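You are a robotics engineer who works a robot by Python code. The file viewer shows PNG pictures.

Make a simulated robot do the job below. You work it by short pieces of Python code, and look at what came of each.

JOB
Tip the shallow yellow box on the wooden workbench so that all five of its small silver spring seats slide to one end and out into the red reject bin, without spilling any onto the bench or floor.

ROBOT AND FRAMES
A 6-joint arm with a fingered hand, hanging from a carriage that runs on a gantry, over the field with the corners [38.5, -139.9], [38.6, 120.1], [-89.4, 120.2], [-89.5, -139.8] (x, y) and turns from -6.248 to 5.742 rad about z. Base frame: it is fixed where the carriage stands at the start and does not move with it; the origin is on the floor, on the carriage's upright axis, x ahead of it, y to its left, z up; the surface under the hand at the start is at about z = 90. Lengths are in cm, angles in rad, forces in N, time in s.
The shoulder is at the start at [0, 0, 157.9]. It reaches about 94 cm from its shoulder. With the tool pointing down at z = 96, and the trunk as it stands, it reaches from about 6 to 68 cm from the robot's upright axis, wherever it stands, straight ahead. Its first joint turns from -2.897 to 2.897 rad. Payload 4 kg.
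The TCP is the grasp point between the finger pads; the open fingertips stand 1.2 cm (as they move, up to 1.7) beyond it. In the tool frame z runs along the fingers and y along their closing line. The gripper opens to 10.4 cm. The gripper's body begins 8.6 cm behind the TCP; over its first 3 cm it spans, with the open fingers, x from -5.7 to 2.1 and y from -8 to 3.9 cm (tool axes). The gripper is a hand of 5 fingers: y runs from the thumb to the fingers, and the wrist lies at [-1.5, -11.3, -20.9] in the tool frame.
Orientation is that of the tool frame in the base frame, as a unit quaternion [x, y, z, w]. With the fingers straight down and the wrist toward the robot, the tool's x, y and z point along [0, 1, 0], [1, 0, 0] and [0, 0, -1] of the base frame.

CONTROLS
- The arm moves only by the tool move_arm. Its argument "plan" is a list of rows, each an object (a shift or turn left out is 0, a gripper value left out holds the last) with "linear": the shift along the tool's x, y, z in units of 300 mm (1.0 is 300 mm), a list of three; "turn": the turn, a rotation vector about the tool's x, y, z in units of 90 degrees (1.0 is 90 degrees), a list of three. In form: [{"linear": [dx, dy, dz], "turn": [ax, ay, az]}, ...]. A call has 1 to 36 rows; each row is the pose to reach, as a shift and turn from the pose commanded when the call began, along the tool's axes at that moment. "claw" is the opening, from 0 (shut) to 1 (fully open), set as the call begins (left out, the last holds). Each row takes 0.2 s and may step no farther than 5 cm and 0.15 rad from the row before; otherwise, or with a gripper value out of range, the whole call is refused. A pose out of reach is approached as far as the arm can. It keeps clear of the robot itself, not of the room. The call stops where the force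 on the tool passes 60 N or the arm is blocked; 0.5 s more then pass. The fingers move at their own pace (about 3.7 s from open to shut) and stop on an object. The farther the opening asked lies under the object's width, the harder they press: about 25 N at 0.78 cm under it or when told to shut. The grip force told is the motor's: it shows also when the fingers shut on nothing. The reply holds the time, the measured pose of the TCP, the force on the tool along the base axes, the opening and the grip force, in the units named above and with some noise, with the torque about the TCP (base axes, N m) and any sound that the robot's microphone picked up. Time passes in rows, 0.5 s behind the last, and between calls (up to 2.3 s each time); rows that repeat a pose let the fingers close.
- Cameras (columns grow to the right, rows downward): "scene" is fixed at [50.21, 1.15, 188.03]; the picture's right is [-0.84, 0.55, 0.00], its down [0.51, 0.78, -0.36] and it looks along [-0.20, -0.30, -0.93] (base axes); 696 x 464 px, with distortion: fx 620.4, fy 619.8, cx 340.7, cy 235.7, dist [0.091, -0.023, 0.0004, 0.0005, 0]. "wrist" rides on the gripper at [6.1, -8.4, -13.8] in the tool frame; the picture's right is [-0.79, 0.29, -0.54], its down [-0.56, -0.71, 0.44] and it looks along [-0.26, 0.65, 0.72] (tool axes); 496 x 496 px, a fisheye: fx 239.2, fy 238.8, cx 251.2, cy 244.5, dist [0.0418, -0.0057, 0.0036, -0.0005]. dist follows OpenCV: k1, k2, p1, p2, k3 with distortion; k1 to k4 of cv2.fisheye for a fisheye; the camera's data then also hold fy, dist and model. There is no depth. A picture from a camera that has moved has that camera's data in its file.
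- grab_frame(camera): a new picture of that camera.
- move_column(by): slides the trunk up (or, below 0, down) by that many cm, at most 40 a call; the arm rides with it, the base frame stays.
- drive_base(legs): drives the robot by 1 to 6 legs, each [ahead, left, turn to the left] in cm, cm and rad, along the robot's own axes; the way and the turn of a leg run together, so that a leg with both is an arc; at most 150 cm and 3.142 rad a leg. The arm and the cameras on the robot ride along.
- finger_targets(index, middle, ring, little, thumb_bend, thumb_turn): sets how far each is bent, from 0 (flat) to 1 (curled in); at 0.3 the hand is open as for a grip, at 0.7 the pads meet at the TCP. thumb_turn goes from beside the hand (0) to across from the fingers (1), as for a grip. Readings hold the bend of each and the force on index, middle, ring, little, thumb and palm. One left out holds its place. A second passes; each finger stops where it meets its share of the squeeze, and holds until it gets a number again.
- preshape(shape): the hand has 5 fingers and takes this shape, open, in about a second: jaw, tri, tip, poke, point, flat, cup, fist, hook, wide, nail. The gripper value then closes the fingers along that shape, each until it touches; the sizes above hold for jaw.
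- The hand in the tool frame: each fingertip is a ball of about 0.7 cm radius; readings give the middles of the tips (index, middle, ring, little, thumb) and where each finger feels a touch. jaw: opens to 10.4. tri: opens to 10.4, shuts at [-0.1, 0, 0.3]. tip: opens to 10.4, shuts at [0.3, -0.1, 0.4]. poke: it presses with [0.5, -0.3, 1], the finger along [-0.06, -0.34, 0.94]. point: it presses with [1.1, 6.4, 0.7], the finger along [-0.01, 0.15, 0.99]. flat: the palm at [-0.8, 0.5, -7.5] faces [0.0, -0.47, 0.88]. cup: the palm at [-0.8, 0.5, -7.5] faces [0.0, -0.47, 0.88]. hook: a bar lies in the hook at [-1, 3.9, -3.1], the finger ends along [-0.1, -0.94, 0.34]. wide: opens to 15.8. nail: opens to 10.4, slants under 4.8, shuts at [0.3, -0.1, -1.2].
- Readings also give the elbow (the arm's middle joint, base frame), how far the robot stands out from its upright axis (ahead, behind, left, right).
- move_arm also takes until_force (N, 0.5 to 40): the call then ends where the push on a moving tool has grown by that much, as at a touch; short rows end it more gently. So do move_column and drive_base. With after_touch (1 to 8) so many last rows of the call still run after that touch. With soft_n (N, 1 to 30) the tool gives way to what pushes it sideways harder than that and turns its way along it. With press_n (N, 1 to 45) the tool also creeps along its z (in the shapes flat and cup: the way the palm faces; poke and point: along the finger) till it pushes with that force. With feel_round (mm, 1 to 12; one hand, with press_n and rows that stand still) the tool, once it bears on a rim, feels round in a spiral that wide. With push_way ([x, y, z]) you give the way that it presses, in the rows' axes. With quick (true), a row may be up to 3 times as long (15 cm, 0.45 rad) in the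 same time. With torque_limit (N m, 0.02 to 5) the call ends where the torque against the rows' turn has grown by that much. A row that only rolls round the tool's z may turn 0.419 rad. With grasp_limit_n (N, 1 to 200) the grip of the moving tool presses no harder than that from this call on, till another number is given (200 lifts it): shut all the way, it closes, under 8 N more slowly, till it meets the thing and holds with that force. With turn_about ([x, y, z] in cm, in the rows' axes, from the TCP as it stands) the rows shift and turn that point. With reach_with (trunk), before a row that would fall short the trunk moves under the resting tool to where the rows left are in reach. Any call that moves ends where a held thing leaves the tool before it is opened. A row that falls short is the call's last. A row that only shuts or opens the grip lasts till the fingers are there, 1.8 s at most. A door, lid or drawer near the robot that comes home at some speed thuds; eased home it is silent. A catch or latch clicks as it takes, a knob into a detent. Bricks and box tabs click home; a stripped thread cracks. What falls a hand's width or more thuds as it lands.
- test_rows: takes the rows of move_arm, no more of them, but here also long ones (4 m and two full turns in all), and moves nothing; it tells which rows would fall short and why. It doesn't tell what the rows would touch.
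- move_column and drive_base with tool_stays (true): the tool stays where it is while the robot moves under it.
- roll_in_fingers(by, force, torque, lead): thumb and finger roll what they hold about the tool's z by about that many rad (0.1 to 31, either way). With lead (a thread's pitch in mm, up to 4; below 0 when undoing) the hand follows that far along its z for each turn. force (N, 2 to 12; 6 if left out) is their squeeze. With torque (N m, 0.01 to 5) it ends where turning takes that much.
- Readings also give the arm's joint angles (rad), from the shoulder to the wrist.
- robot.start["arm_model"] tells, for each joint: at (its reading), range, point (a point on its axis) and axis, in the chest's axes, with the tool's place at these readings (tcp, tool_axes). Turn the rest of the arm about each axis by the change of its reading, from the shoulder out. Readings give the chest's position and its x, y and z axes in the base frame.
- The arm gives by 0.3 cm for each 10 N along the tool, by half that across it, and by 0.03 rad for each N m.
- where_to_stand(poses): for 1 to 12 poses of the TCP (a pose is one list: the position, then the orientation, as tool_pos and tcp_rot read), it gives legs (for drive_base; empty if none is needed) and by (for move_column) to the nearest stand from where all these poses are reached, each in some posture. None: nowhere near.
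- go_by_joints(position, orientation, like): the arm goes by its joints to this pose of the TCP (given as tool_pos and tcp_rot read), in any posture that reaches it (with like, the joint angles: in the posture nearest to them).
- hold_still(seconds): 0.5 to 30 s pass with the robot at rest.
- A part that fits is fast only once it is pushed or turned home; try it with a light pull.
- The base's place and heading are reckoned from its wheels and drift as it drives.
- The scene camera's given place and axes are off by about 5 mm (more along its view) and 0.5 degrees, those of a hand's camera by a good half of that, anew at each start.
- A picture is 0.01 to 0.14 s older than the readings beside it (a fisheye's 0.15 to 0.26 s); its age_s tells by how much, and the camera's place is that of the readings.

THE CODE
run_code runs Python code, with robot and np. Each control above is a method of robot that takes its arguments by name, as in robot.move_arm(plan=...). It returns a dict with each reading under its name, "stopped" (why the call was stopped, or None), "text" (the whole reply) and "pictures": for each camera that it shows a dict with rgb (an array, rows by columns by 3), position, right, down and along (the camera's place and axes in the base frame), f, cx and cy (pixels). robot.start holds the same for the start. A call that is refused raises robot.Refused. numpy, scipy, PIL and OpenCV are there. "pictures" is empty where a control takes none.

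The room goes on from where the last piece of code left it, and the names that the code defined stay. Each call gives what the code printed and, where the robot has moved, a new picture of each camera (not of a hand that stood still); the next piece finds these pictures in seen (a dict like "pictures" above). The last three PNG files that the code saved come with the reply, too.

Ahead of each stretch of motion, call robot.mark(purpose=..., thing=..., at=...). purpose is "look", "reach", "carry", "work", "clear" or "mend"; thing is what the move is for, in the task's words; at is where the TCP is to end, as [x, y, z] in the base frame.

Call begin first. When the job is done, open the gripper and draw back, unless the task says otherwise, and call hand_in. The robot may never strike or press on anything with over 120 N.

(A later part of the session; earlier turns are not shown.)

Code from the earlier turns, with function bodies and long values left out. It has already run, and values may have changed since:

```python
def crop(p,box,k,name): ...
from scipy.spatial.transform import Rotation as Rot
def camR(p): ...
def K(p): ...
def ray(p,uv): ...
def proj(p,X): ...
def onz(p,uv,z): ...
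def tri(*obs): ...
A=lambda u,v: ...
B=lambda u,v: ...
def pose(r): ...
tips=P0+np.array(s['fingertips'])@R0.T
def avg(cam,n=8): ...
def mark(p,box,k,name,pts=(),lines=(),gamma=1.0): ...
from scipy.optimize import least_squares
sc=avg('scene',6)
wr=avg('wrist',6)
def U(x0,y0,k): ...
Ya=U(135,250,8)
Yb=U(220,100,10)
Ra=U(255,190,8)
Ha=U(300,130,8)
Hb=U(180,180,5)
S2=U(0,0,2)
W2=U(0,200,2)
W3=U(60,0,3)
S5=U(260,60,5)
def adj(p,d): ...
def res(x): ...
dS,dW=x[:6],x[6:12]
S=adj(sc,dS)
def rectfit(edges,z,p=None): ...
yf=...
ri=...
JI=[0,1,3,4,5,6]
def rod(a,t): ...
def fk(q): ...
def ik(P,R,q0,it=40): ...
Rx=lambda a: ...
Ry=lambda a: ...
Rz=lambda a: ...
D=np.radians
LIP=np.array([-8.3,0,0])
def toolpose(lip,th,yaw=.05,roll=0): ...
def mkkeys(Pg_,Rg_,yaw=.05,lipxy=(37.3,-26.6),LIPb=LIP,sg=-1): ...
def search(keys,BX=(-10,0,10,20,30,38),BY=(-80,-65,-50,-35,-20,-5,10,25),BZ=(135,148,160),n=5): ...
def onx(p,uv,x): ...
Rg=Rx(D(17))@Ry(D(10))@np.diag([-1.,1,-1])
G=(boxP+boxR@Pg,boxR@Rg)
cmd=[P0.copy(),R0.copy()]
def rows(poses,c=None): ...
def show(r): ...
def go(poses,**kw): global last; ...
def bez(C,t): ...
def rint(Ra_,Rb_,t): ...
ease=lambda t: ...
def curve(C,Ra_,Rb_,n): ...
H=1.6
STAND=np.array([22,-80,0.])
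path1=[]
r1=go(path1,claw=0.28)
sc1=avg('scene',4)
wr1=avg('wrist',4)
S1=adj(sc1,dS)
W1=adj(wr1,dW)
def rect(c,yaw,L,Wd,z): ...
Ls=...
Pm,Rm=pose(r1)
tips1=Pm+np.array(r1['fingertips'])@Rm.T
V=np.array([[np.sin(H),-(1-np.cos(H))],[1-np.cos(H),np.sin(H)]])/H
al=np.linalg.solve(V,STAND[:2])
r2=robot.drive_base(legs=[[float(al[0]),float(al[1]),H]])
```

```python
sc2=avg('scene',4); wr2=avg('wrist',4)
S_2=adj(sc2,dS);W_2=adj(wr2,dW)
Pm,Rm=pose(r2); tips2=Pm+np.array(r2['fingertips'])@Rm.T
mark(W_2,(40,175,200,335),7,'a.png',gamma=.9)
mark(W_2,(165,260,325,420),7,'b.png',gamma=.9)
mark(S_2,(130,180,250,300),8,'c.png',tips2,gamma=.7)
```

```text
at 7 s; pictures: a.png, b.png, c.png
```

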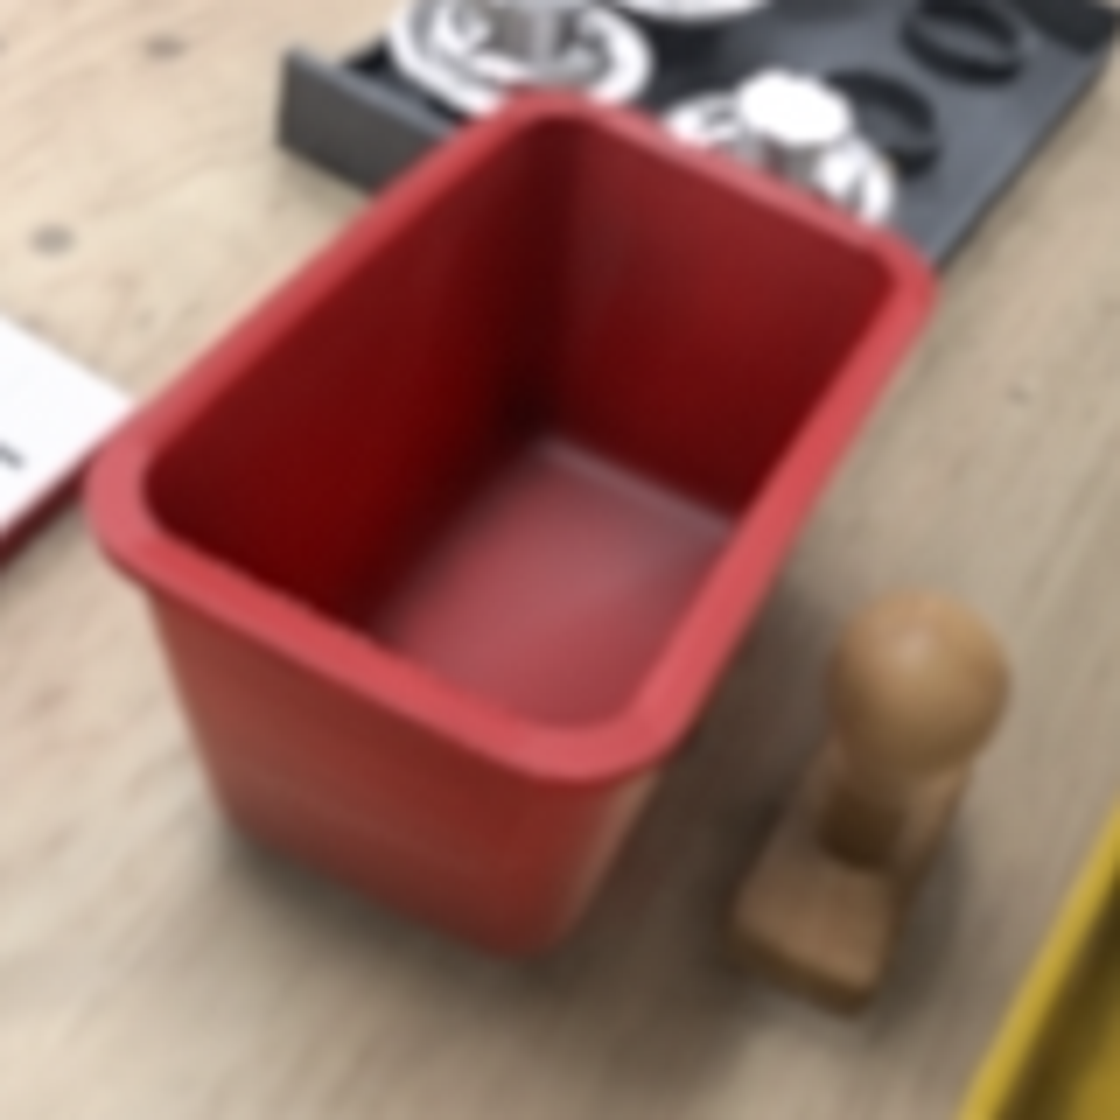

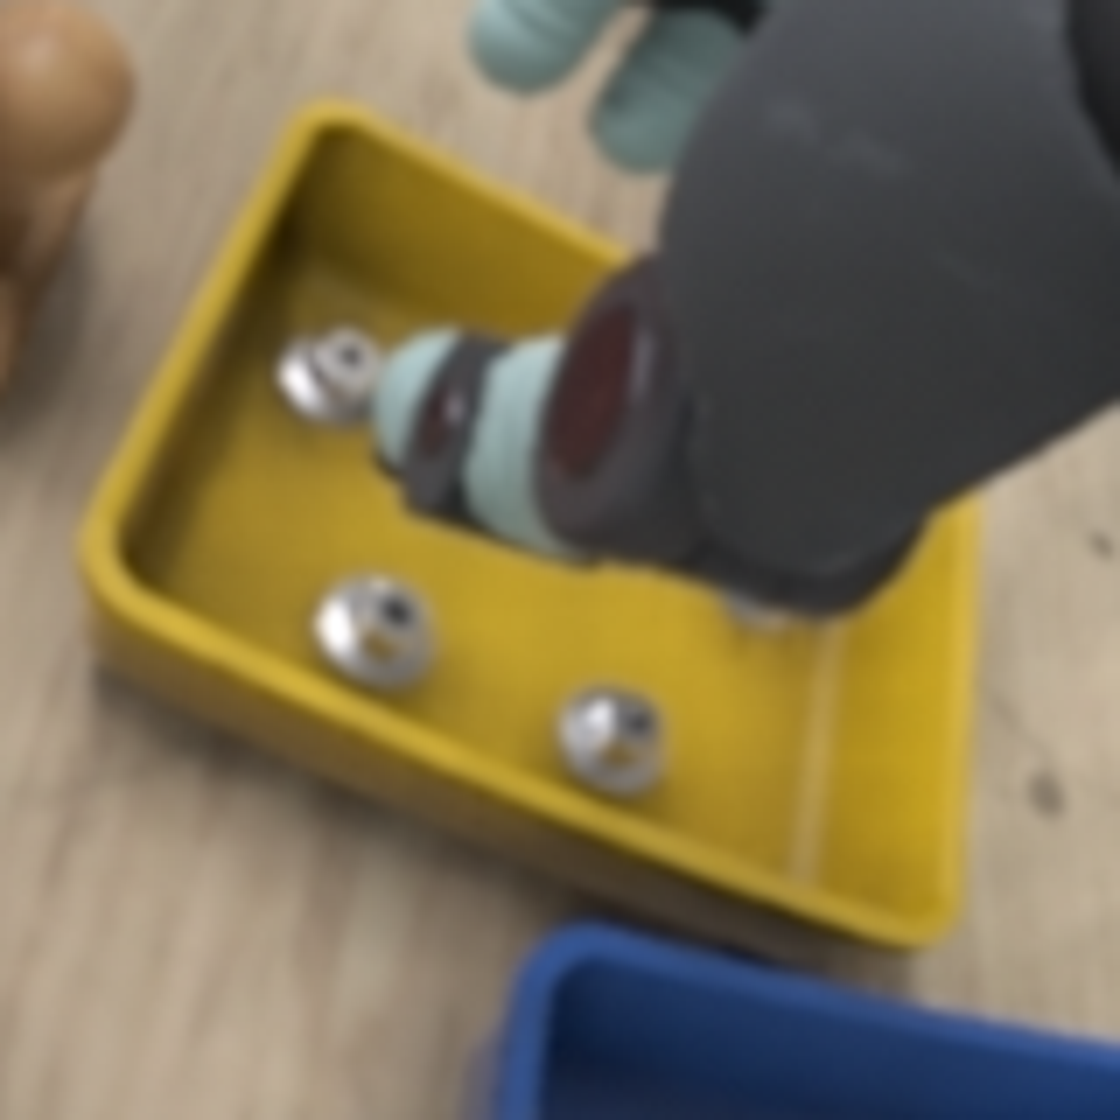

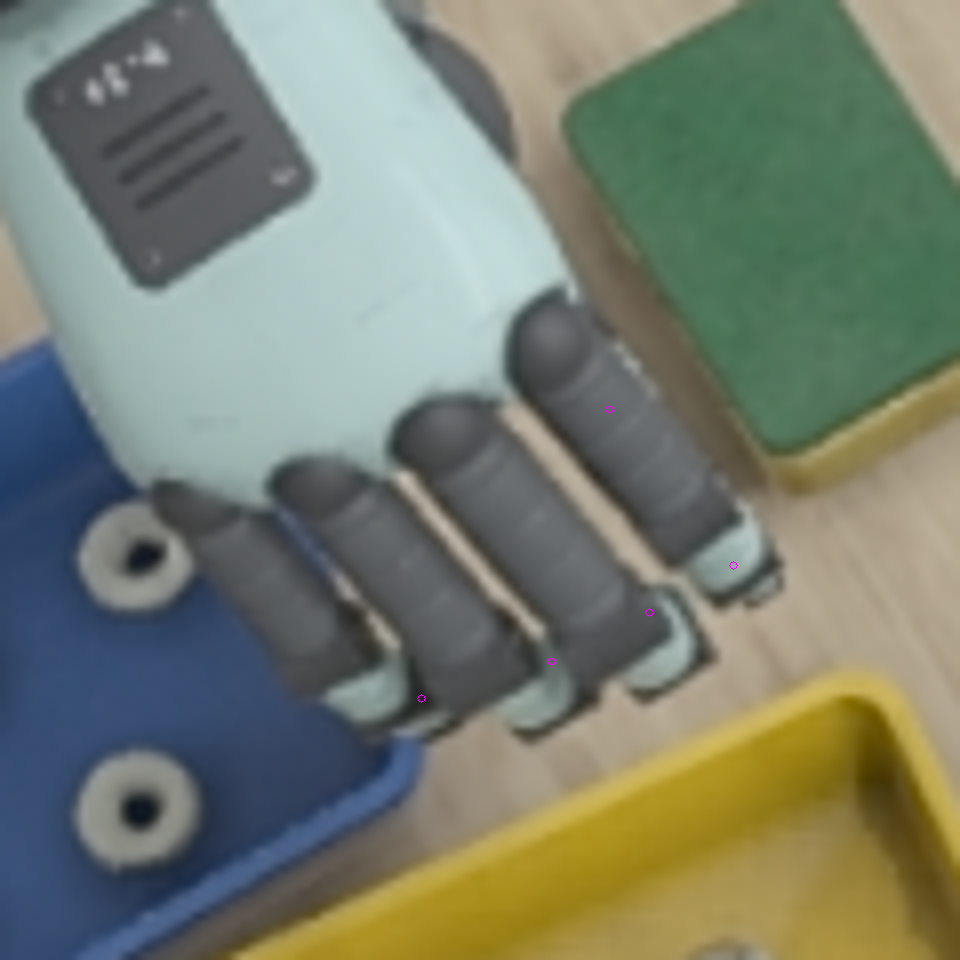

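```python
A1=U(10,190,4);C1=U(130,200,7);B1=U(220,160,8);A2=U(40,175,7);B2=U(165,260,7);C2=U(130,180,8)
PT={
'k1':({'s':Ra(955,468),0:W2(319,127),1:A1(352,1115)},1),
'k2':({'s':S5(802,908),0:W2(180,211),2:A2(52,239)},1),
'k4':({'s':S5(1039,1042),0:W2(4,298),2:A2(165,47)},1),
'k5':({'s':A(303,190),2:(165,454.5)},1),
'card1':({'s':Ra(987,420),0:W2(322,141)},0),
'btn':({'s':S2(621,858),0:W3(287,247),1:A1(181,134)},0),
'tray':({'s':S2(703,661),0:W3(267,410),1:A1(148,513)},0),
'tray2':({'s':S2(877,549),2:A2(293,52)},0),
'knob':({'s':Ra(198,735),1:C1(293,757),2:A2(918,683)},0),
's1':({'s':Ya(413,815),1:C1(447,303)},0),
's2':({'s':Ya(654,694),1:C1(368,426)},0),
's3':({'s':Ya(889,579),2:B2(349,356)},0),
's4':({'s':Ya(440,537),1:C1(594,460),2:B2(636,722)},0),
's5':({'s':Ya(675,422),1:C1(529,598),2:B2(395,610)},0),
'n1':({'s':Ya(100,250),2:(270.5,438.5)},0),
'blue':({'s':Ya(364,215),2:B2(555,950)},0),
'shelf':({'s':S2(26,328),1:(412,71),2:(366,95)},0),
}
# centre lines of the rims: object, side, view, pixel
ED=[('y','+x','s',Ya(100,545)),('y','+x','s',Ya(280,972)),('y','-x','s',Ya(868,168)),('y','-x','s',Ya(1060,578)),('y','+y','s',Ya(375,1002)),('y','+y','s',Ya(1032,668)),('y','-y','s',Ya(137,440)),('y','-y','s',Ya(776,134)),
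('y','+y',1,C1(130,432)),('y','+y',1,C1(355,152)),('y','-x',1,C1(150,545)),('y','-x',1,C1(590,772)),('y','+x',1,C1(460,138)),('y','+x',1,C1(750,300)),('y','-y',1,C1(755,550)),('y','-y',1,C1(705,730)),
('y','-x',2,B2(290,160)),('y','-x',2,B2(118,500)),('y','-y',2,B2(170,625)),('y','-y',2,B2(860,920)),('y','+x',2,B2(968,530)),('y','+x',2,B2(948,880)),('y','+y',2,B2(385,133)),('y','+y',2,B2(600,262)),
('y','+y',0,Yb(160,260)),('y','+y',0,Yb(380,118)),('y','+x',0,Yb(490,135)),('y','+x',0,Yb(830,445)),('y','-y',0,Yb(845,550)),('y','-y',0,Yb(725,770)),
('r','+x','s',Ra(210,455)),('r','+x','s',Ra(545,912)),('r','-x','s',Ra(690,298)),('r','-x','s',Ra(940,640)),('r','+y','s',Ra(680,933)),('r','+y','s',Ra(920,752)),('r','-y','s',Ra(232,340)),('r','-y','s',Ra(475,175)),
('r','+x',1,A1(380,452)),('r','+x',1,A1(760,595)),('r','-x',1,A1(200,840)),('r','-x',1,A1(700,985)),('r','+y',1,A1(225,480)),('r','+y',1,A1(115,680)),('r','-y',1,A1(855,700)),('r','-y',1,A1(838,930)),
('r','-x',2,A2(180,425)),('r','-x',2,A2(480,140)),('r','+y',2,A2(630,125)),('r','+y',2,A2(860,236)),('r','+x',2,A2(885,345)),('r','+x',2,A2(685,675)),('r','-y',2,A2(180,570)),('r','-y',2,A2(490,732)),
('r','+y',0,B(125,190)),('r','+y',0,B(205,118)),('r','-x',0,B(140,288)),('r','-x',0,B(440,495)),('r','+x',0,B(310,128)),('r','+x',0,B(600,340)),
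]
TS=[(tips[0],Ha(322,722),0),(tips[4],Ha(785,392),0),(tips1[0],B1(358,648),0),(tips1[4],B1(567,545),0),(tips2[0],C2(745,570),1),(tips2[3],C2(425,705),1)]
TW=[(0,tips[0],Hb(355,253)),(0,tips[1],Hb(452,315)),(0,tips[4],Hb(148,950)),(1,tips1[0],C1(778,452)),(1,tips1[1],C1(897,545)),(1,tips1[4],C1(690,828))]
pn=list(PT)
def drift(p,d):
    q=dict(p);R=Rz(d[2]);c=np.array([50,-35,0.]);q['position']=R@(p['position']-c)+c+[d[0],d[1],0]
    for k in('right','down','along'): q[k]=R@p[k]
    return q
def driftP(X,d): c=np.array([50,-35,0.]);return Rz(d[2])@(X-c)+c+[d[0],d[1],0]
def cams(x): # everything in the frame reckoned now
    return {'s':drift(adj(sc,x[:6]),x[12:15]),0:drift(adj(adj(wr,x[6:12]),x[28:34]),x[12:15]),1:drift(adj(adj(wr1,x[6:12]),x[34:40]),x[12:15]),2:adj(adj(wr2,x[6:12]),x[40:46])}
def lineres(cam,uv,a,e):
    o_,d=ray(cam,uv);n=np.cross(a-o_,e);n/=np.linalg.norm(n);return d@n*cam['f']
def res2(x):
    c=cams(x);zt=x[15];ob={'y':x[16:22],'r':x[22:28]};X=x[46:].reshape(-1,3)
    r=list(x[:3]/[.5,.5,.8])+list(x[3:6]/.009)+list(x[6:9]/.3)+list(x[9:12]/.005)+list(x[12:15]/[1,1,.02])+[(zt-90)/.5]+list(x[28:46]/np.tile([.05]*3+[.002]*3,3))
    for n,Xi in zip(pn,X):
        for v,uv in PT[n][0].items(): r+=list((proj(c[v],Xi)[0]-uv)/(1.5 if n in('shelf','blue','tray','tray2') else .6))
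        if PT[n][1]: r.append((Xi[2]-zt)/.03)
    for o_,sd,v,uv in ED:
        q=ob[o_];R=Rz(q[3]);i=0 if sd[1]=='x' else 1;a=q[:3]+R[:,i]*q[4+i]/2*(1 if sd[0]=='+' else -1)
        r.append(lineres(c[v],uv,a,R[:,1-i])/(.6 if o_=='y' else 1))
    for Xt,uv,k in TS: r+=list((proj(c['s'],Xt if k else driftP(Xt,x[12:15]))[0]-uv)/1.5)
    for v,Xt,uv in TW: r+=list((proj(adj([wr,wr1][v],x[6:12]),Xt)[0]-uv)/1.5)
    return np.array(r)
xi=np.r_[dS,dW,0,0,0,90,56.1,-29.4,94,-.094,16,12.2,36,-26.6,98,.05,9.3,14.7,np.zeros(18)]
c=cams(xi); xi=np.r_[xi,np.concatenate([tri(*[(c[v],uv) for v,uv in PT[n][0].items()])[0] for n in pn])]
o=least_squares(res2,xi,loss='soft_l1');X2=o.x
print(o.cost,len(o.fun),np.abs(o.fun).max());print('scene',X2[:6].round(3),'wrist',X2[6:12].round(3),'drift',X2[12:15].round(3),'table',X2[15].round(2))
print('yellow',X2[16:22].round(3));print('red',X2[22:28].round(3))
for n,Xi in zip(pn,X2[46:].reshape(-1,3)): print(n,Xi.round(2))
CS=cams(X2);dW=X2[6:12]
SC=lambda p:drift(adj(p,X2[:6]),X2[12:15]); WC=lambda p:adj(p,dW)
print('floor',rectfit(yf,X2[15]+.3,CS['s'])[0],'red inner',rectfit(ri,X2[24],CS['s'])[0])
print('blue edge',[onz(CS[2],u,X2[18]).round(2) for u in (B2(500,1050),B2(497,1110),B2(535,945),B2(600,920))])
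```

```text
305.96779781070666 208 174.68974543760882
scene [-0.349  0.046 -0.762 -0.001 -0.01  -0.001] wrist [ 0.43   0.029 -0.223 -0.003  0.008 -0.006] drift [-0.226  0.238 -0.004] table 90.15
yellow [ 56.143 -29.408  94.012  -0.102  16.104  12.2  ]
red [ 3.5931e+01 -2.6456e+01  9.7909e+01  5.4000e-02  9.2040e+00  1.4791e+01]
k1 [ 27.01 -25.8   90.15]
k2 [ 19.83 -22.56  90.15]
k4 [ 12.49 -18.15  90.15]
k5 [ 50.34 -45.72  90.15]
card1 [ 26.07 -26.23  90.97]
btn [51.45 -7.1  91.97]
tray [ 38.33 -15.78  92.85]
tray2 [ 21.56 -15.7   92.98]
knob [ 43.87 -27.67  96.34]
s1 [ 61.43 -27.43  91.63]
s2 [ 56.4  -26.9   91.53]
s3 [ 51.36 -26.36  91.53]
s4 [ 58.41 -32.05  91.52]
s5 [ 53.38 -31.48  91.55]
n1 [ 61.53 -41.46  90.99]
blue [ 56.33 -37.88  93.7 ]
shelf [ 61.71 -39.68 134.6 ]
floor [ 56.422 -29.638  -0.098  13.81    9.94 ] red inner [ 35.889 -26.555   0.041   8.551  13.876]
blue edge [array([ 55.46, -39.81,  94.01]), array([ 55.54, -40.73,  94.01]), array([ 55.79, -38.  ,  94.01]), array([ 56.84, -37.29,  94.01])]
at 7 s; pictures: none, as the robot has not moved
```

```python
for n,Xi in zip(pn,X2[46:].reshape(-1,3)):
    for v,uv in PT[n][0].items():
        e=proj(CS[v],Xi)[0]-uv
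        if np.abs(e).max()>1.3: print(n,v,e.round(1))
print(np.where(np.abs(o.fun)>2.5)[0],o.fun[np.abs(o.fun)>2.5].round(1),o.status,o.nfev)
```

```text
k4 s [  3.5 -28.5]
k4 0 [ 0.1 -1.4]
k4 2 [-25.6   0.2]
shelf s [1.5 0.6]
shelf 1 [ -0.7 -20.2]
shelf 2 [2.62e+02 2.00e-01]
[ 48  49  52 121 122] [  5.8 -47.5 -42.7 -13.5 174.7] 2 45
at 7 s; pictures: none, as the robot has not moved
```

```python
keep=[i for i,n in enumerate(pn) if n not in('k4','shelf')]
xi=np.r_[X2[:46],X2[46:].reshape(-1,3)[keep].ravel()];pn=[pn[i] for i in keep]
o=least_squares(res2,xi,loss='soft_l1');X2=o.x;CS=cams(X2);dW=X2[6:12]
print(o.cost,np.abs(o.fun).max(),'table',X2[15].round(2),'wrist',dW.round(3));print('yellow',X2[16:22].round(3).tolist());print('red',X2[22:28].round(3).tolist())
boxP=X2[16:19].copy();boxYaw=X2[19];boxR=Rz(boxYaw);binP=X2[22:25].copy()
Pg=np.array([-2.25,-5.72,-1.6]);G=(boxP+boxR@Pg,boxR@Rg)
chest=np.array(r2['chest position'])
app=curve([cmd[0],G[0]+[0,-.6,8],G[0]+[0,-.5,4],G[0]],cmd[1],G[1],10)
keys=[G,(G[0]+[0,0,10],G[1])]+[toolpose([xx,-26.5,z],D(t)) for xx,z,t in((42,104,5),(38,103.5,20),(37.3,102,45),(37.3,101,60),(37.3,100,75),(37.3,99.5,90),(37.3,99.3,105),(37.3,99.3,122))]
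q=np.array(r2['joint angles'])[JI]-[1.62,0,0,0,0,0]
for p,r in keys:
    q,e,sv=ik(p-chest,r,q);Ps=fk(q)[2]+chest
    print(p.round(1),q.round(2),round(e,4),round(sv,2),'J5',Ps[3].round(0),'wrist',Ps[4].round(0),'cam',(p+r@np.array([6.1,-8.4,-13.8])).round(1))
show(robot.test_rows(plan=rows(app+keys[1:])))
```

```text
22.216665219027888 2.277546516761719 table 90.11 wrist [ 0.488  0.022 -0.194 -0.005  0.005 -0.006]
yellow [56.125, -29.466, 93.966, -0.099, 16.078, 12.181]
red [35.927, -26.577, 97.898, 0.057, 9.203, 14.762]
[ 53.3 -34.9  92.4] [-0.47  0.49  0.56 -0.92 -0.34 -0.31] 0.0001 0.13 J5 [ 56. -60. 111.] wrist [ 57. -52. 109.] cam [ 48.5 -46.8 103.9]
[ 53.3 -34.9 102.4] [-0.45  0.36  1.15 -1.15 -0.59  0.13] 0.0 0.33 J5 [ 57. -60. 119.] wrist [ 57. -52. 119.] cam [ 48.5 -46.8 113.9]
[ 48.4 -31.9 102.9] [-0.57  0.33  1.22 -1.15 -0.62  0.08] 0.0001 0.36 J5 [ 54. -56. 120.] wrist [ 53. -49. 119.] cam [ 44.5 -44.4 114.1]
[ 44.5 -31.9 104.1] [-0.71  0.11  1.58 -0.9  -0.71 -0.1 ] 0.0 0.35 J5 [ 45. -57. 120.] wrist [ 45. -49. 121.] cam [ 37.8 -44.6 113.7]
[ 43.  -31.9 105.1] [-1.   -0.09  1.77 -0.27 -0.64 -0.7 ] 0.0 0.28 J5 [ 34. -57. 119.] wrist [ 36. -49. 120.] cam [ 32.9 -44.8 110.8]
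[ 42.  -32.  105.4] [-1.22 -0.15  1.76  0.09 -0.47 -1.01] 0.0 0.29 J5 [ 28. -56. 118.] wrist [ 31. -49. 118.] cam [ 30.8 -44.9 108.1]
[ 40.7 -32.1 105.4] [-1.42 -0.16  1.67  0.37 -0.23 -1.22] 0.0 0.31 J5 [ 23. -56. 115.] wrist [ 27. -50. 115.] cam [ 29.2 -45.  104.9]
[ 39.2 -32.1 105.6] [-1.59 -0.14  1.53  0.58  0.02 -1.36] 0.0 0.31 J5 [ 20. -56. 112.] wrist [ 24. -50. 111.] cam [ 28.3 -45.  101.9]
[ 37.6 -32.2 105.6] [-1.72 -0.09  1.31  0.76  0.27 -1.44] 0.0 0.27 J5 [ 17. -56. 108.] wrist [ 22. -50. 106.] cam [ 28.  -45.   99.1]
[ 35.7 -32.3 105.3] [-1.8   0.05  0.91  0.99  0.58 -1.41] 0.0 0.14 J5 [ 15. -55. 104.] wrist [ 20. -50. 101.] cam [ 28.5 -45.   96.1]
every row is in reach
fingertips at the last pose, as now bent (base frame): [[35.7, -30.1, 104.5], [35.0, -30.1, 106.0], [34.0, -30.0, 107.5], [32.1, -30.3, 108.9], [36.6, -34.3, 105.8]]
at 7 s; pictures: scene, wrist
```

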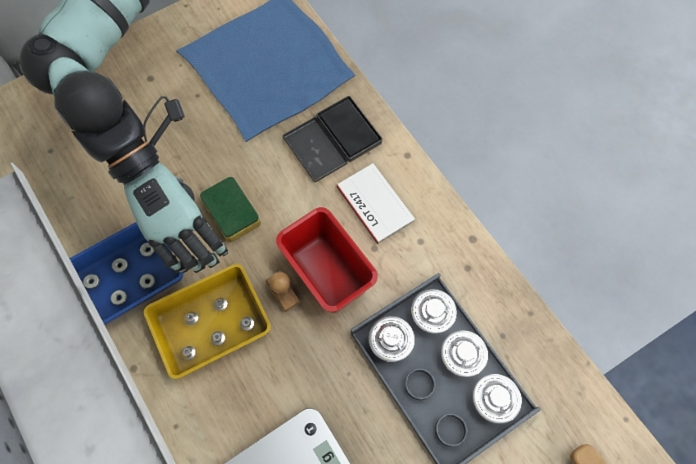

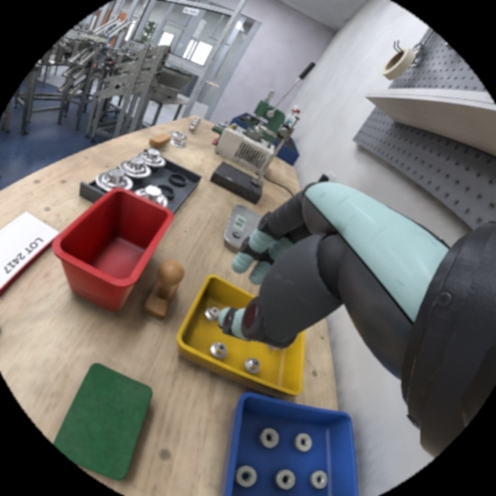

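```python
robot.mark(purpose='reach',thing='shallow yellow box',at=G[0].round(1).tolist())
r3=go(app)
sc3=avg('scene',3);wr3=avg('wrist',3)
def boxlines(Pb,Rb,L=16.08,Wd=12.18,z=0): return [Pb+Rb@np.array([a*L/2,b*Wd/2,z]) for a,b in((1,1),(-1,1),(-1,-1),(1,-1),(1,1))]
def tipsof(r): P,R=pose(r);return P+np.array(r['fingertips'])@R.T
print(((tipsof(r3)-boxP)@boxR).round(2))
mark(WC(wr3),(120,160,360,400),4,'a.png',tipsof(r3),[boxlines(boxP,boxR)])
mark(SC(sc3),(120,210,290,390),6,'b.png',tipsof(r3),[boxlines(boxP,boxR)])
```

```text
t: 9.7
tool_pos: [53.15, -34.94, 92.59]
tcp_rot: [0.036, 0.985, 0.151, -0.079]
contact_force: [-0.7, -0.2, 0.1]
wrist_torque: [0.0, -0.01, -0.01]
width: 2.7
gripper_force: 0.0
shape: jaw
bend: [0.59, 0.59, 0.59, 0.59, 0.6, 1.0]
finger forces: [0.0, 0.0, 0.1, 0.1, 0.0, 0.1]
fingertips: [[0.71, 2.2, 0.43], [-0.96, 2.08, 0.42], [-2.76, 2.2, -0.05], [-4.77, 2.31, -1.19], [0.02, -2.33, 0.28]]
joint angles: [1.145, 0.473, 0.0, 0.592, -0.927, -0.356, -0.291]
elbow: [38.27, -68.6, 126.01]
joints allow a turn about the tool's z of: [2.618, 0.0]
trunk travel left (down, up): [-52.9, 6.9]
robot x, y, heading: [20.27, -77.71, 1.625]
stands out: [46.0, 9.4, 9.5, 43.0]
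chest position: [20.11, -77.96, 157.96]
chest axes: [[-0.0496, 0.9988, 0.0], [-0.9988, -0.0496, 0.0], [0.0, 0.0, 1.0]]
[[-3.19 -3.55 -1.02]
 [-1.55 -3.58 -1.32]
 [ 0.31 -3.51 -1.15]
 [ 2.49 -3.63 -0.37]
 [-2.48 -7.89 -2.32]]
at 10 s; pictures: scene, wrist, a.png, b.png
```

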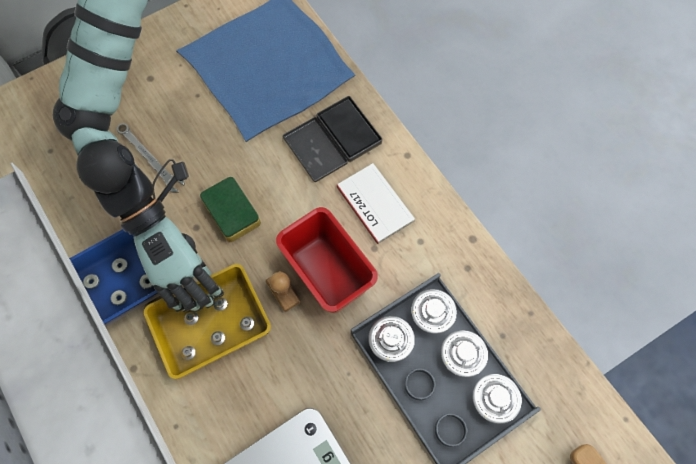

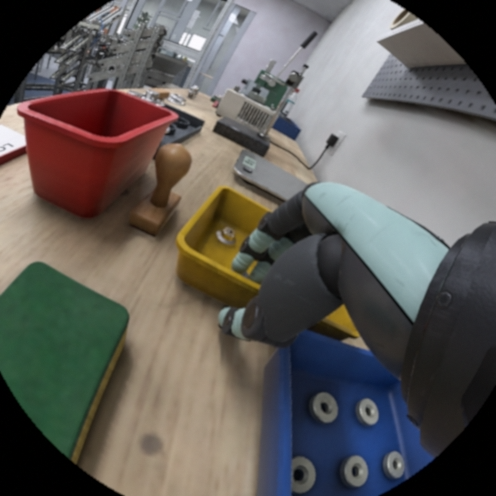

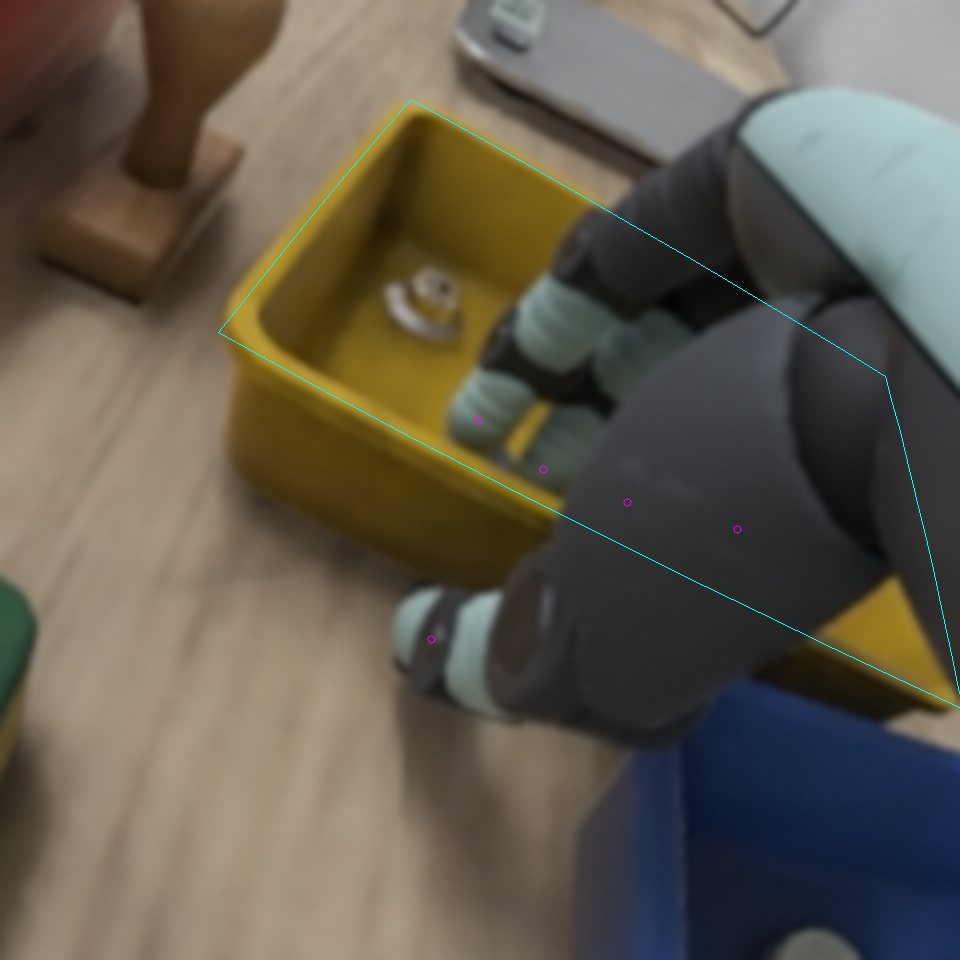

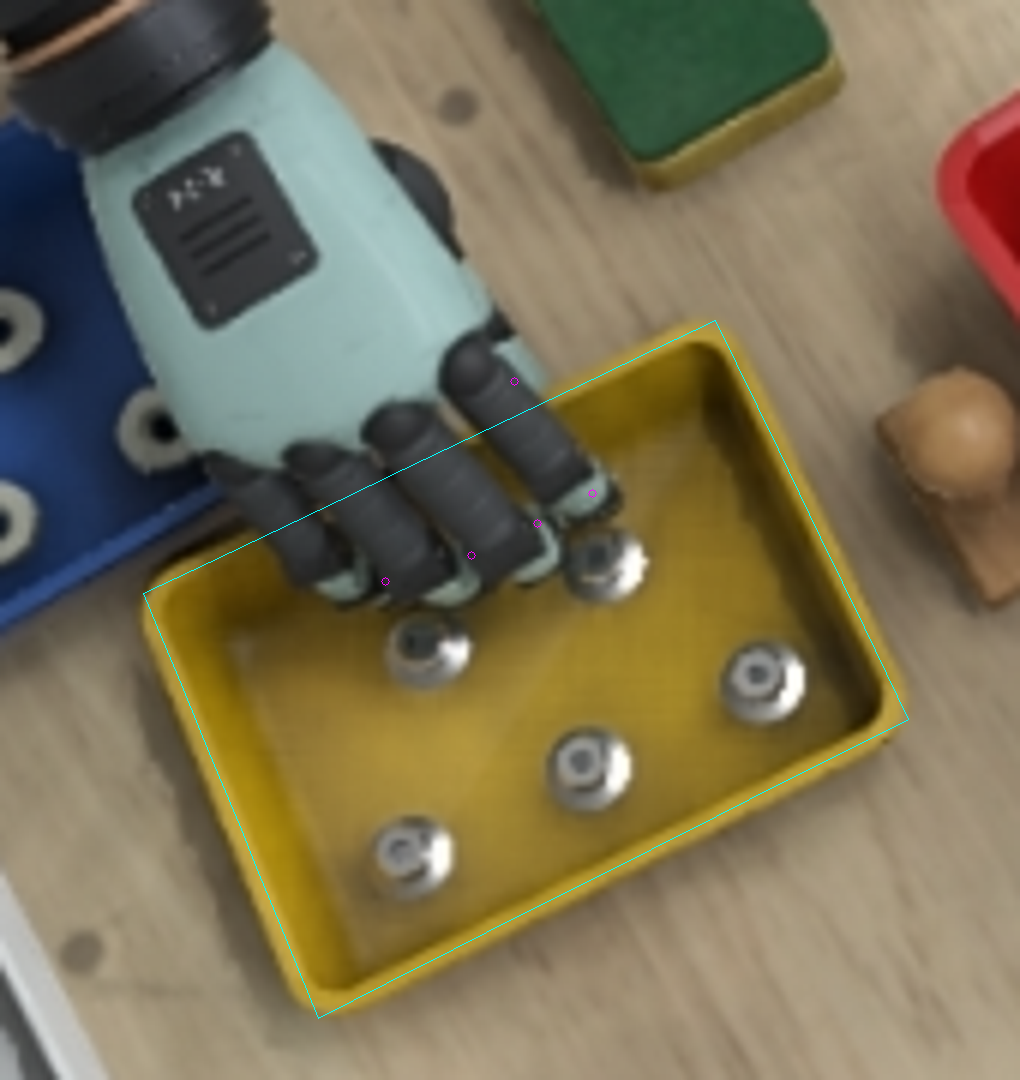

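```python
robot.mark(purpose='reach',thing='shallow yellow box',at=G[0].round(1).tolist())
r4=go([G],claw=0.0)
sc4=avg('scene',3);wr4=avg('wrist',3)
print(((tipsof(r4)-boxP)@boxR).round(2))
mark(WC(wr4),(120,160,360,400),4,'a.png',tipsof(r4),[boxlines(boxP,boxR)])
mark(SC(sc4),(120,210,290,390),6,'b.png',tipsof(r4),[boxlines(boxP,boxR)])
```

```text
t: 11.6
tool_pos: [53.11, -34.95, 92.57]
tcp_rot: [0.037, 0.985, 0.15, -0.079]
contact_force: [0.0, 0.3, -0.3]
mean force: [0.11, 0.12, 0.05]
wrist_torque: [-0.04, -0.01, 0.02]
width: 0.01
gripper_force: 25.4
shape: jaw
bend: [0.7, 0.71, 0.71, 0.72, 0.7, 1.0]
finger forces: [14.3, 5.9, 1.9, 1.0, 23.2, 0.0]
fingertips: [[0.63, 0.65, 0.35], [-1.03, 0.4, 0.34], [-2.56, 0.31, -0.05], [-4.32, 0.27, -1.18], [-0.02, -0.71, 0.17]]
touch: [[0.78, 0.19, 0.34], [-0.84, -0.09, 0.31], [-2.49, -0.28, -0.16], [-4.26, -0.28, -1.29], [-0.11, -0.2, 0.26]]
joint angles: [1.145, 0.473, 0.0, 0.592, -0.927, -0.356, -0.291]
elbow: [38.27, -68.6, 126.01]
joints allow a turn about the tool's z of: [2.618, 0.0]
trunk travel left (down, up): [-52.9, 6.9]
robot x, y, heading: [20.27, -77.71, 1.625]
stands out: [44.8, 9.4, 9.5, 42.9]
chest position: [20.11, -77.96, 157.96]
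chest axes: [[-0.0496, 0.9988, 0.0], [-0.9988, -0.0496, 0.0], [0.0, 0.0, 1.0]]
[[-3.14 -5.07 -1.43]
 [-1.5  -5.23 -1.77]
 [ 0.07 -5.35 -1.69]
 [ 2.   -5.62 -0.93]
 [-2.47 -6.39 -1.76]]
at 12 s; pictures: scene, wrist, a.png, b.png
```

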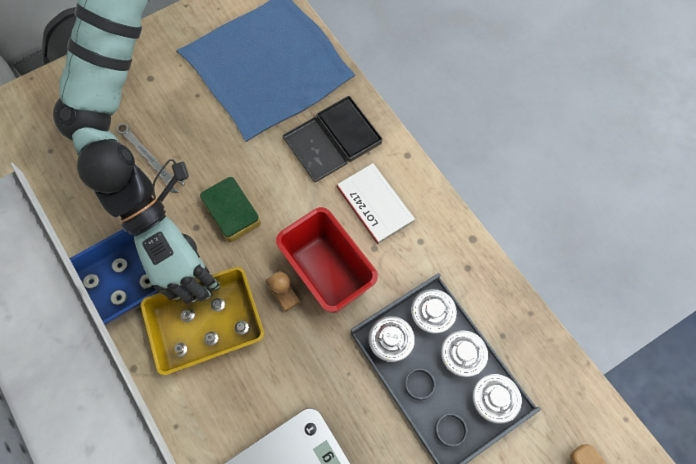

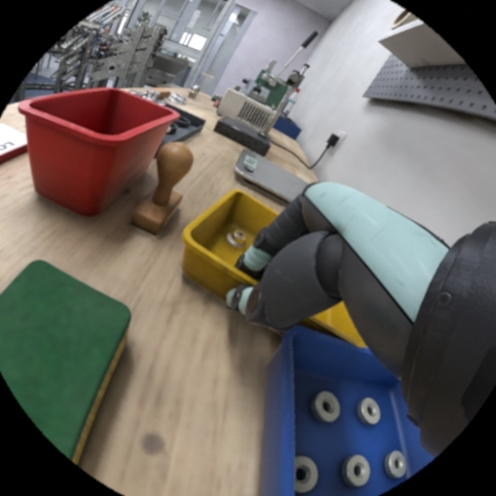

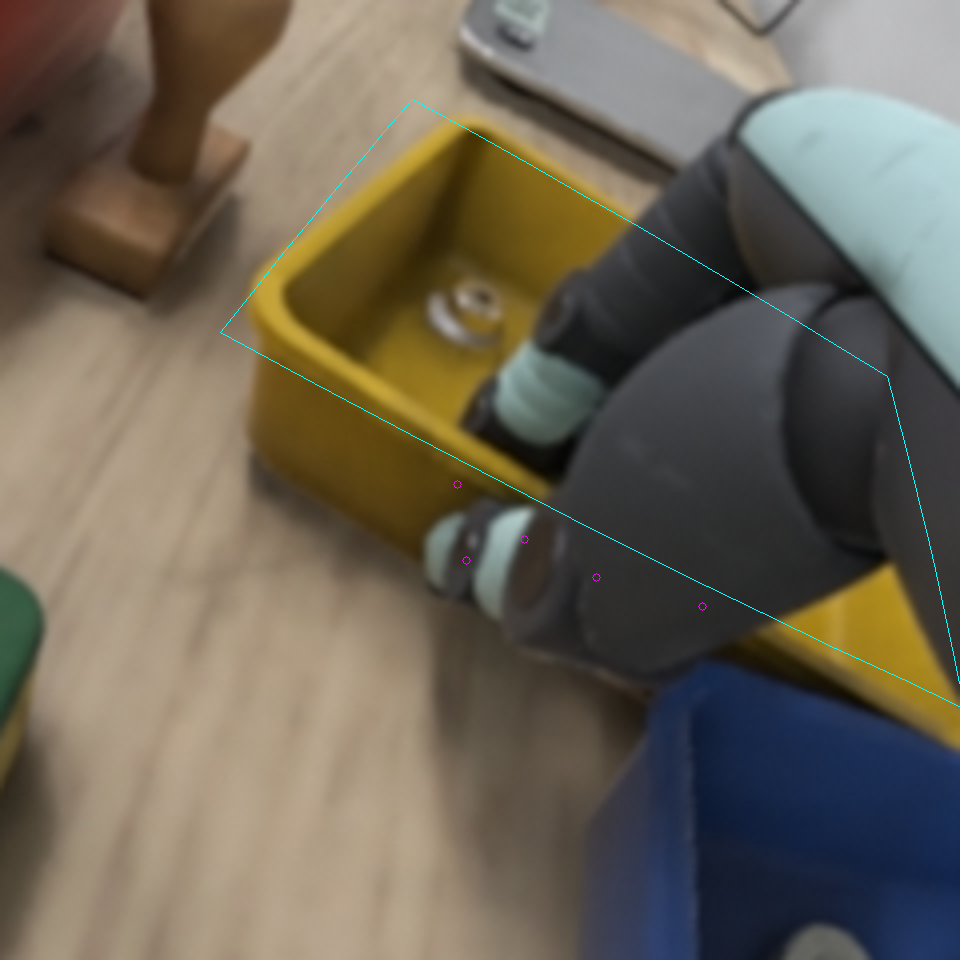

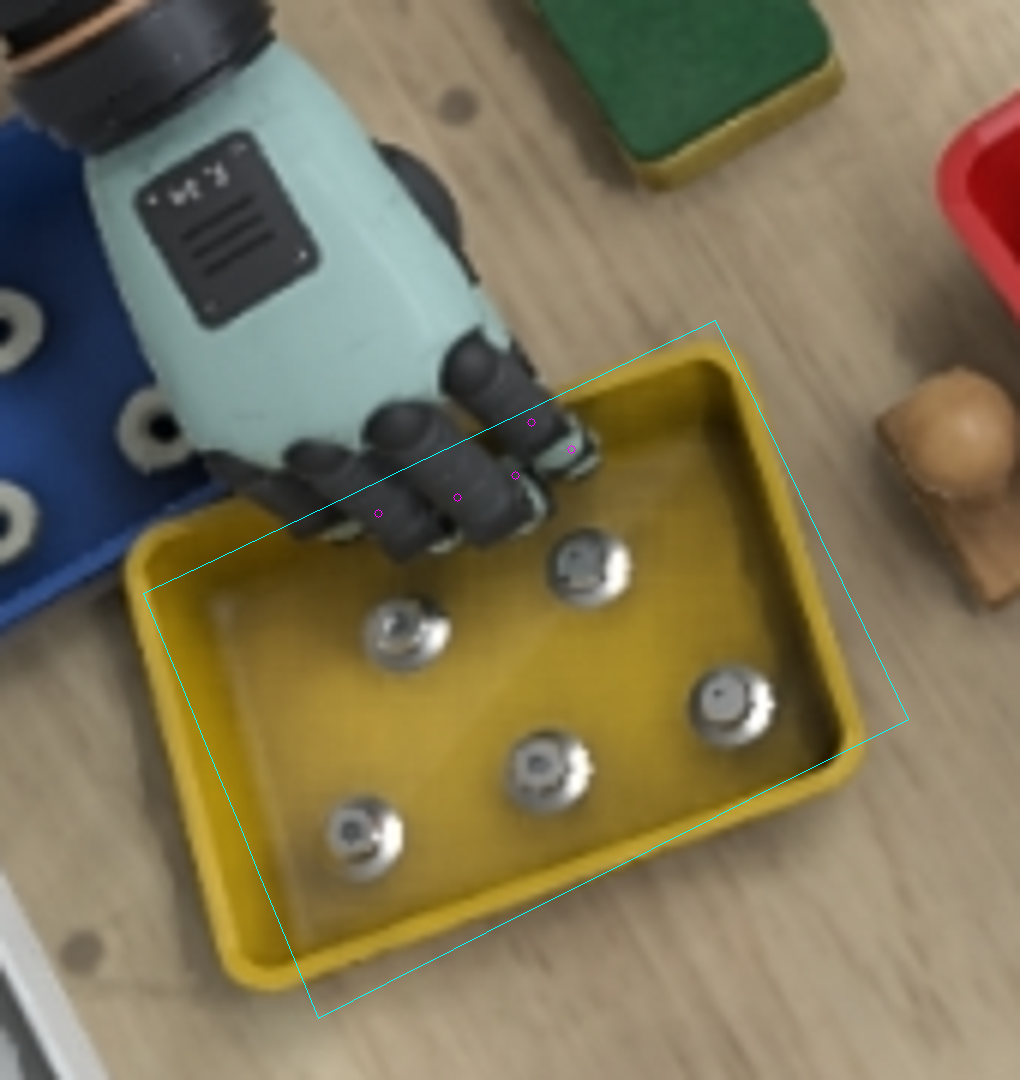

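```python
BL,BW=16.08,12.18
def fitbox(obs,P_,R_,pts_=()):
    def f(d):
        P=P_+d[:3];R=Rot.from_rotvec(d[3:]).as_matrix()@R_;r=list(d[:3]/3)+list(d[3:]/.3)
        for cam,sd,uv in obs:
            i=0 if sd[1]=='x' else 1;a=P+R[:,i]*(BL,BW)[i]/2*(1 if sd[0]=='+' else -1)
            r.append(lineres(cam,uv,a,R[:,1-i])/.7)
        for cam,Xb,uv in pts_: r+=list((proj(cam,P+R@np.array(Xb))[0]-uv)/.7)
        return np.array(r)
    o=least_squares(f,np.zeros(6));print('res',o.fun[6:].round(1))
    return P_+o.x[:3],Rot.from_rotvec(o.x[3:]).as_matrix()@R_
a4=U(120,160,4);b4=U(120,210,6);w=WC(wr4);c=SC(sc4)
Pb,Rb=fitbox([(c,'+x',b4(143,600)),(c,'+x',b4(228,940)),(c,'+y',b4(300,972)),(c,'+y',b4(820,783)),(c,'-x',b4(848,715)),(c,'-x',b4(742,392)),(c,'-y',b4(675,355)),(c,'-y',b4(175,527)),
 (w,'-x',a4(295,255)),(w,'-x',a4(445,135)),(w,'+y',a4(505,137)),(w,'+y',a4(625,215)),(w,'-y',a4(310,348)),(w,'-y',a4(530,488)),(w,'-y',a4(930,708))],boxP,boxR)
print(Pb.round(2),Rot.from_matrix(Rb).as_euler('ZXY',degrees=True).round(1))
Pm,Rm=pose(r4);PgH=Rb.T@(Pm-Pb);RgH=Rb.T@Rm;print(PgH.round(2))
def tp(lip,th,yaw=.057,roll=0):
    Rb=Rz(yaw)@Rx(roll)@Ry(-th); Pb=np.array(lip)-Rb@LIP; return Pb+Rb@PgH,Rb@RgH
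E=tp([46.5,-26.8,104],D(0))
lift=curve([cmd[0],cmd[0]+[0,.5,5],E[0]+[.5,-1,-2],E[0]],cmd[1],E[1],11)
print(E[0],np.degrees(Rot.from_matrix(E[1]@cmd[1].T).as_rotvec()).round(1))
t=robot.test_rows(plan=rows(lift));print(t['text'])
if 'every row is in reach' in t['text'] and np.linalg.norm(Rot.from_matrix(E[1]@cmd[1].T).as_rotvec()[:2])<.12:
    robot.mark(purpose='carry',thing='shallow yellow box',at=E[0].round(1).tolist())
    r5=go(lift)
    sc5=avg('scene',3);wr5=avg('wrist',3)
    def boxof(r): P,R=pose(r);Rb=R@RgH.T;return P-Rb@PgH,Rb
    mark(WC(wr5),(120,160,360,400),4,'a.png',(),[boxlines(*boxof(r5))])
    mark(SC(sc5),(120,210,290,390),6,'b.png',(),[boxlines(*boxof(r5))])
```

```text
res [-0.7 -0.  -0.3 -0.1  0.1  0.2  0.6 -0.1 -0.3  0.7 -1.   0.7 -0.5  1.4
 -0.9]
[ 56.75 -29.85  94.26] [-12.7  -0.4  -1.5]
[-2.48 -5.76 -1.66]
[ 52.64173998 -32.2211795  102.34028772] [ 0.3  1.5 15.9]
every row is in reach
fingertips at the last pose, as now bent (base frame): [[51.8, -31.6, 102.3], [53.4, -31.5, 102.0], [55.0, -31.3, 101.9], [57.0, -31.3, 102.7], [52.6, -32.8, 101.9]]
t: 14.2
tool_pos: [52.63, -32.2, 102.26]
tcp_rot: [-0.097, 0.979, 0.138, -0.112]
contact_force: [0.4, -0.2, -1.3]
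wrist_torque: [-0.11, 0.05, -0.02]
width: 0.01
gripper_force: 25.1
shape: jaw
bend: [0.69, 0.71, 0.71, 0.72, 0.7, 1.0]
finger forces: [16.2, 4.6, 2.5, 0.5, 23.6, 0.0]
fingertips: [[0.63, 0.64, 0.5], [-1.03, 0.39, 0.39], [-2.57, 0.24, 0.02], [-4.44, 0.19, -1.38], [-0.02, -0.71, 0.17]]
touch: [[0.66, 0.27, 0.41], [-0.96, -0.03, 0.27], [-2.42, -0.3, -0.07], [-4.24, -0.31, -1.34], [0.05, -0.26, 0.37]]
joint angles: [1.131, 0.646, 0.0, 0.614, -1.25, -0.539, -0.122]
elbow: [42.77, -66.01, 130.39]
joints allow a turn about the tool's z of: [2.967, 0.0]
trunk travel left (down, up): [-52.9, 6.9]
robot x, y, heading: [20.27, -77.71, 1.625]
stands out: [48.0, 9.4, 9.8, 48.6]
chest position: [20.12, -77.96, 157.96]
chest axes: [[-0.0496, 0.9988, 0.0], [-0.9988, -0.0496, -0.0001], [-0.0001, 0.0, 1.0]]
at 14 s; pictures: scene, wrist, a.png, b.png
```

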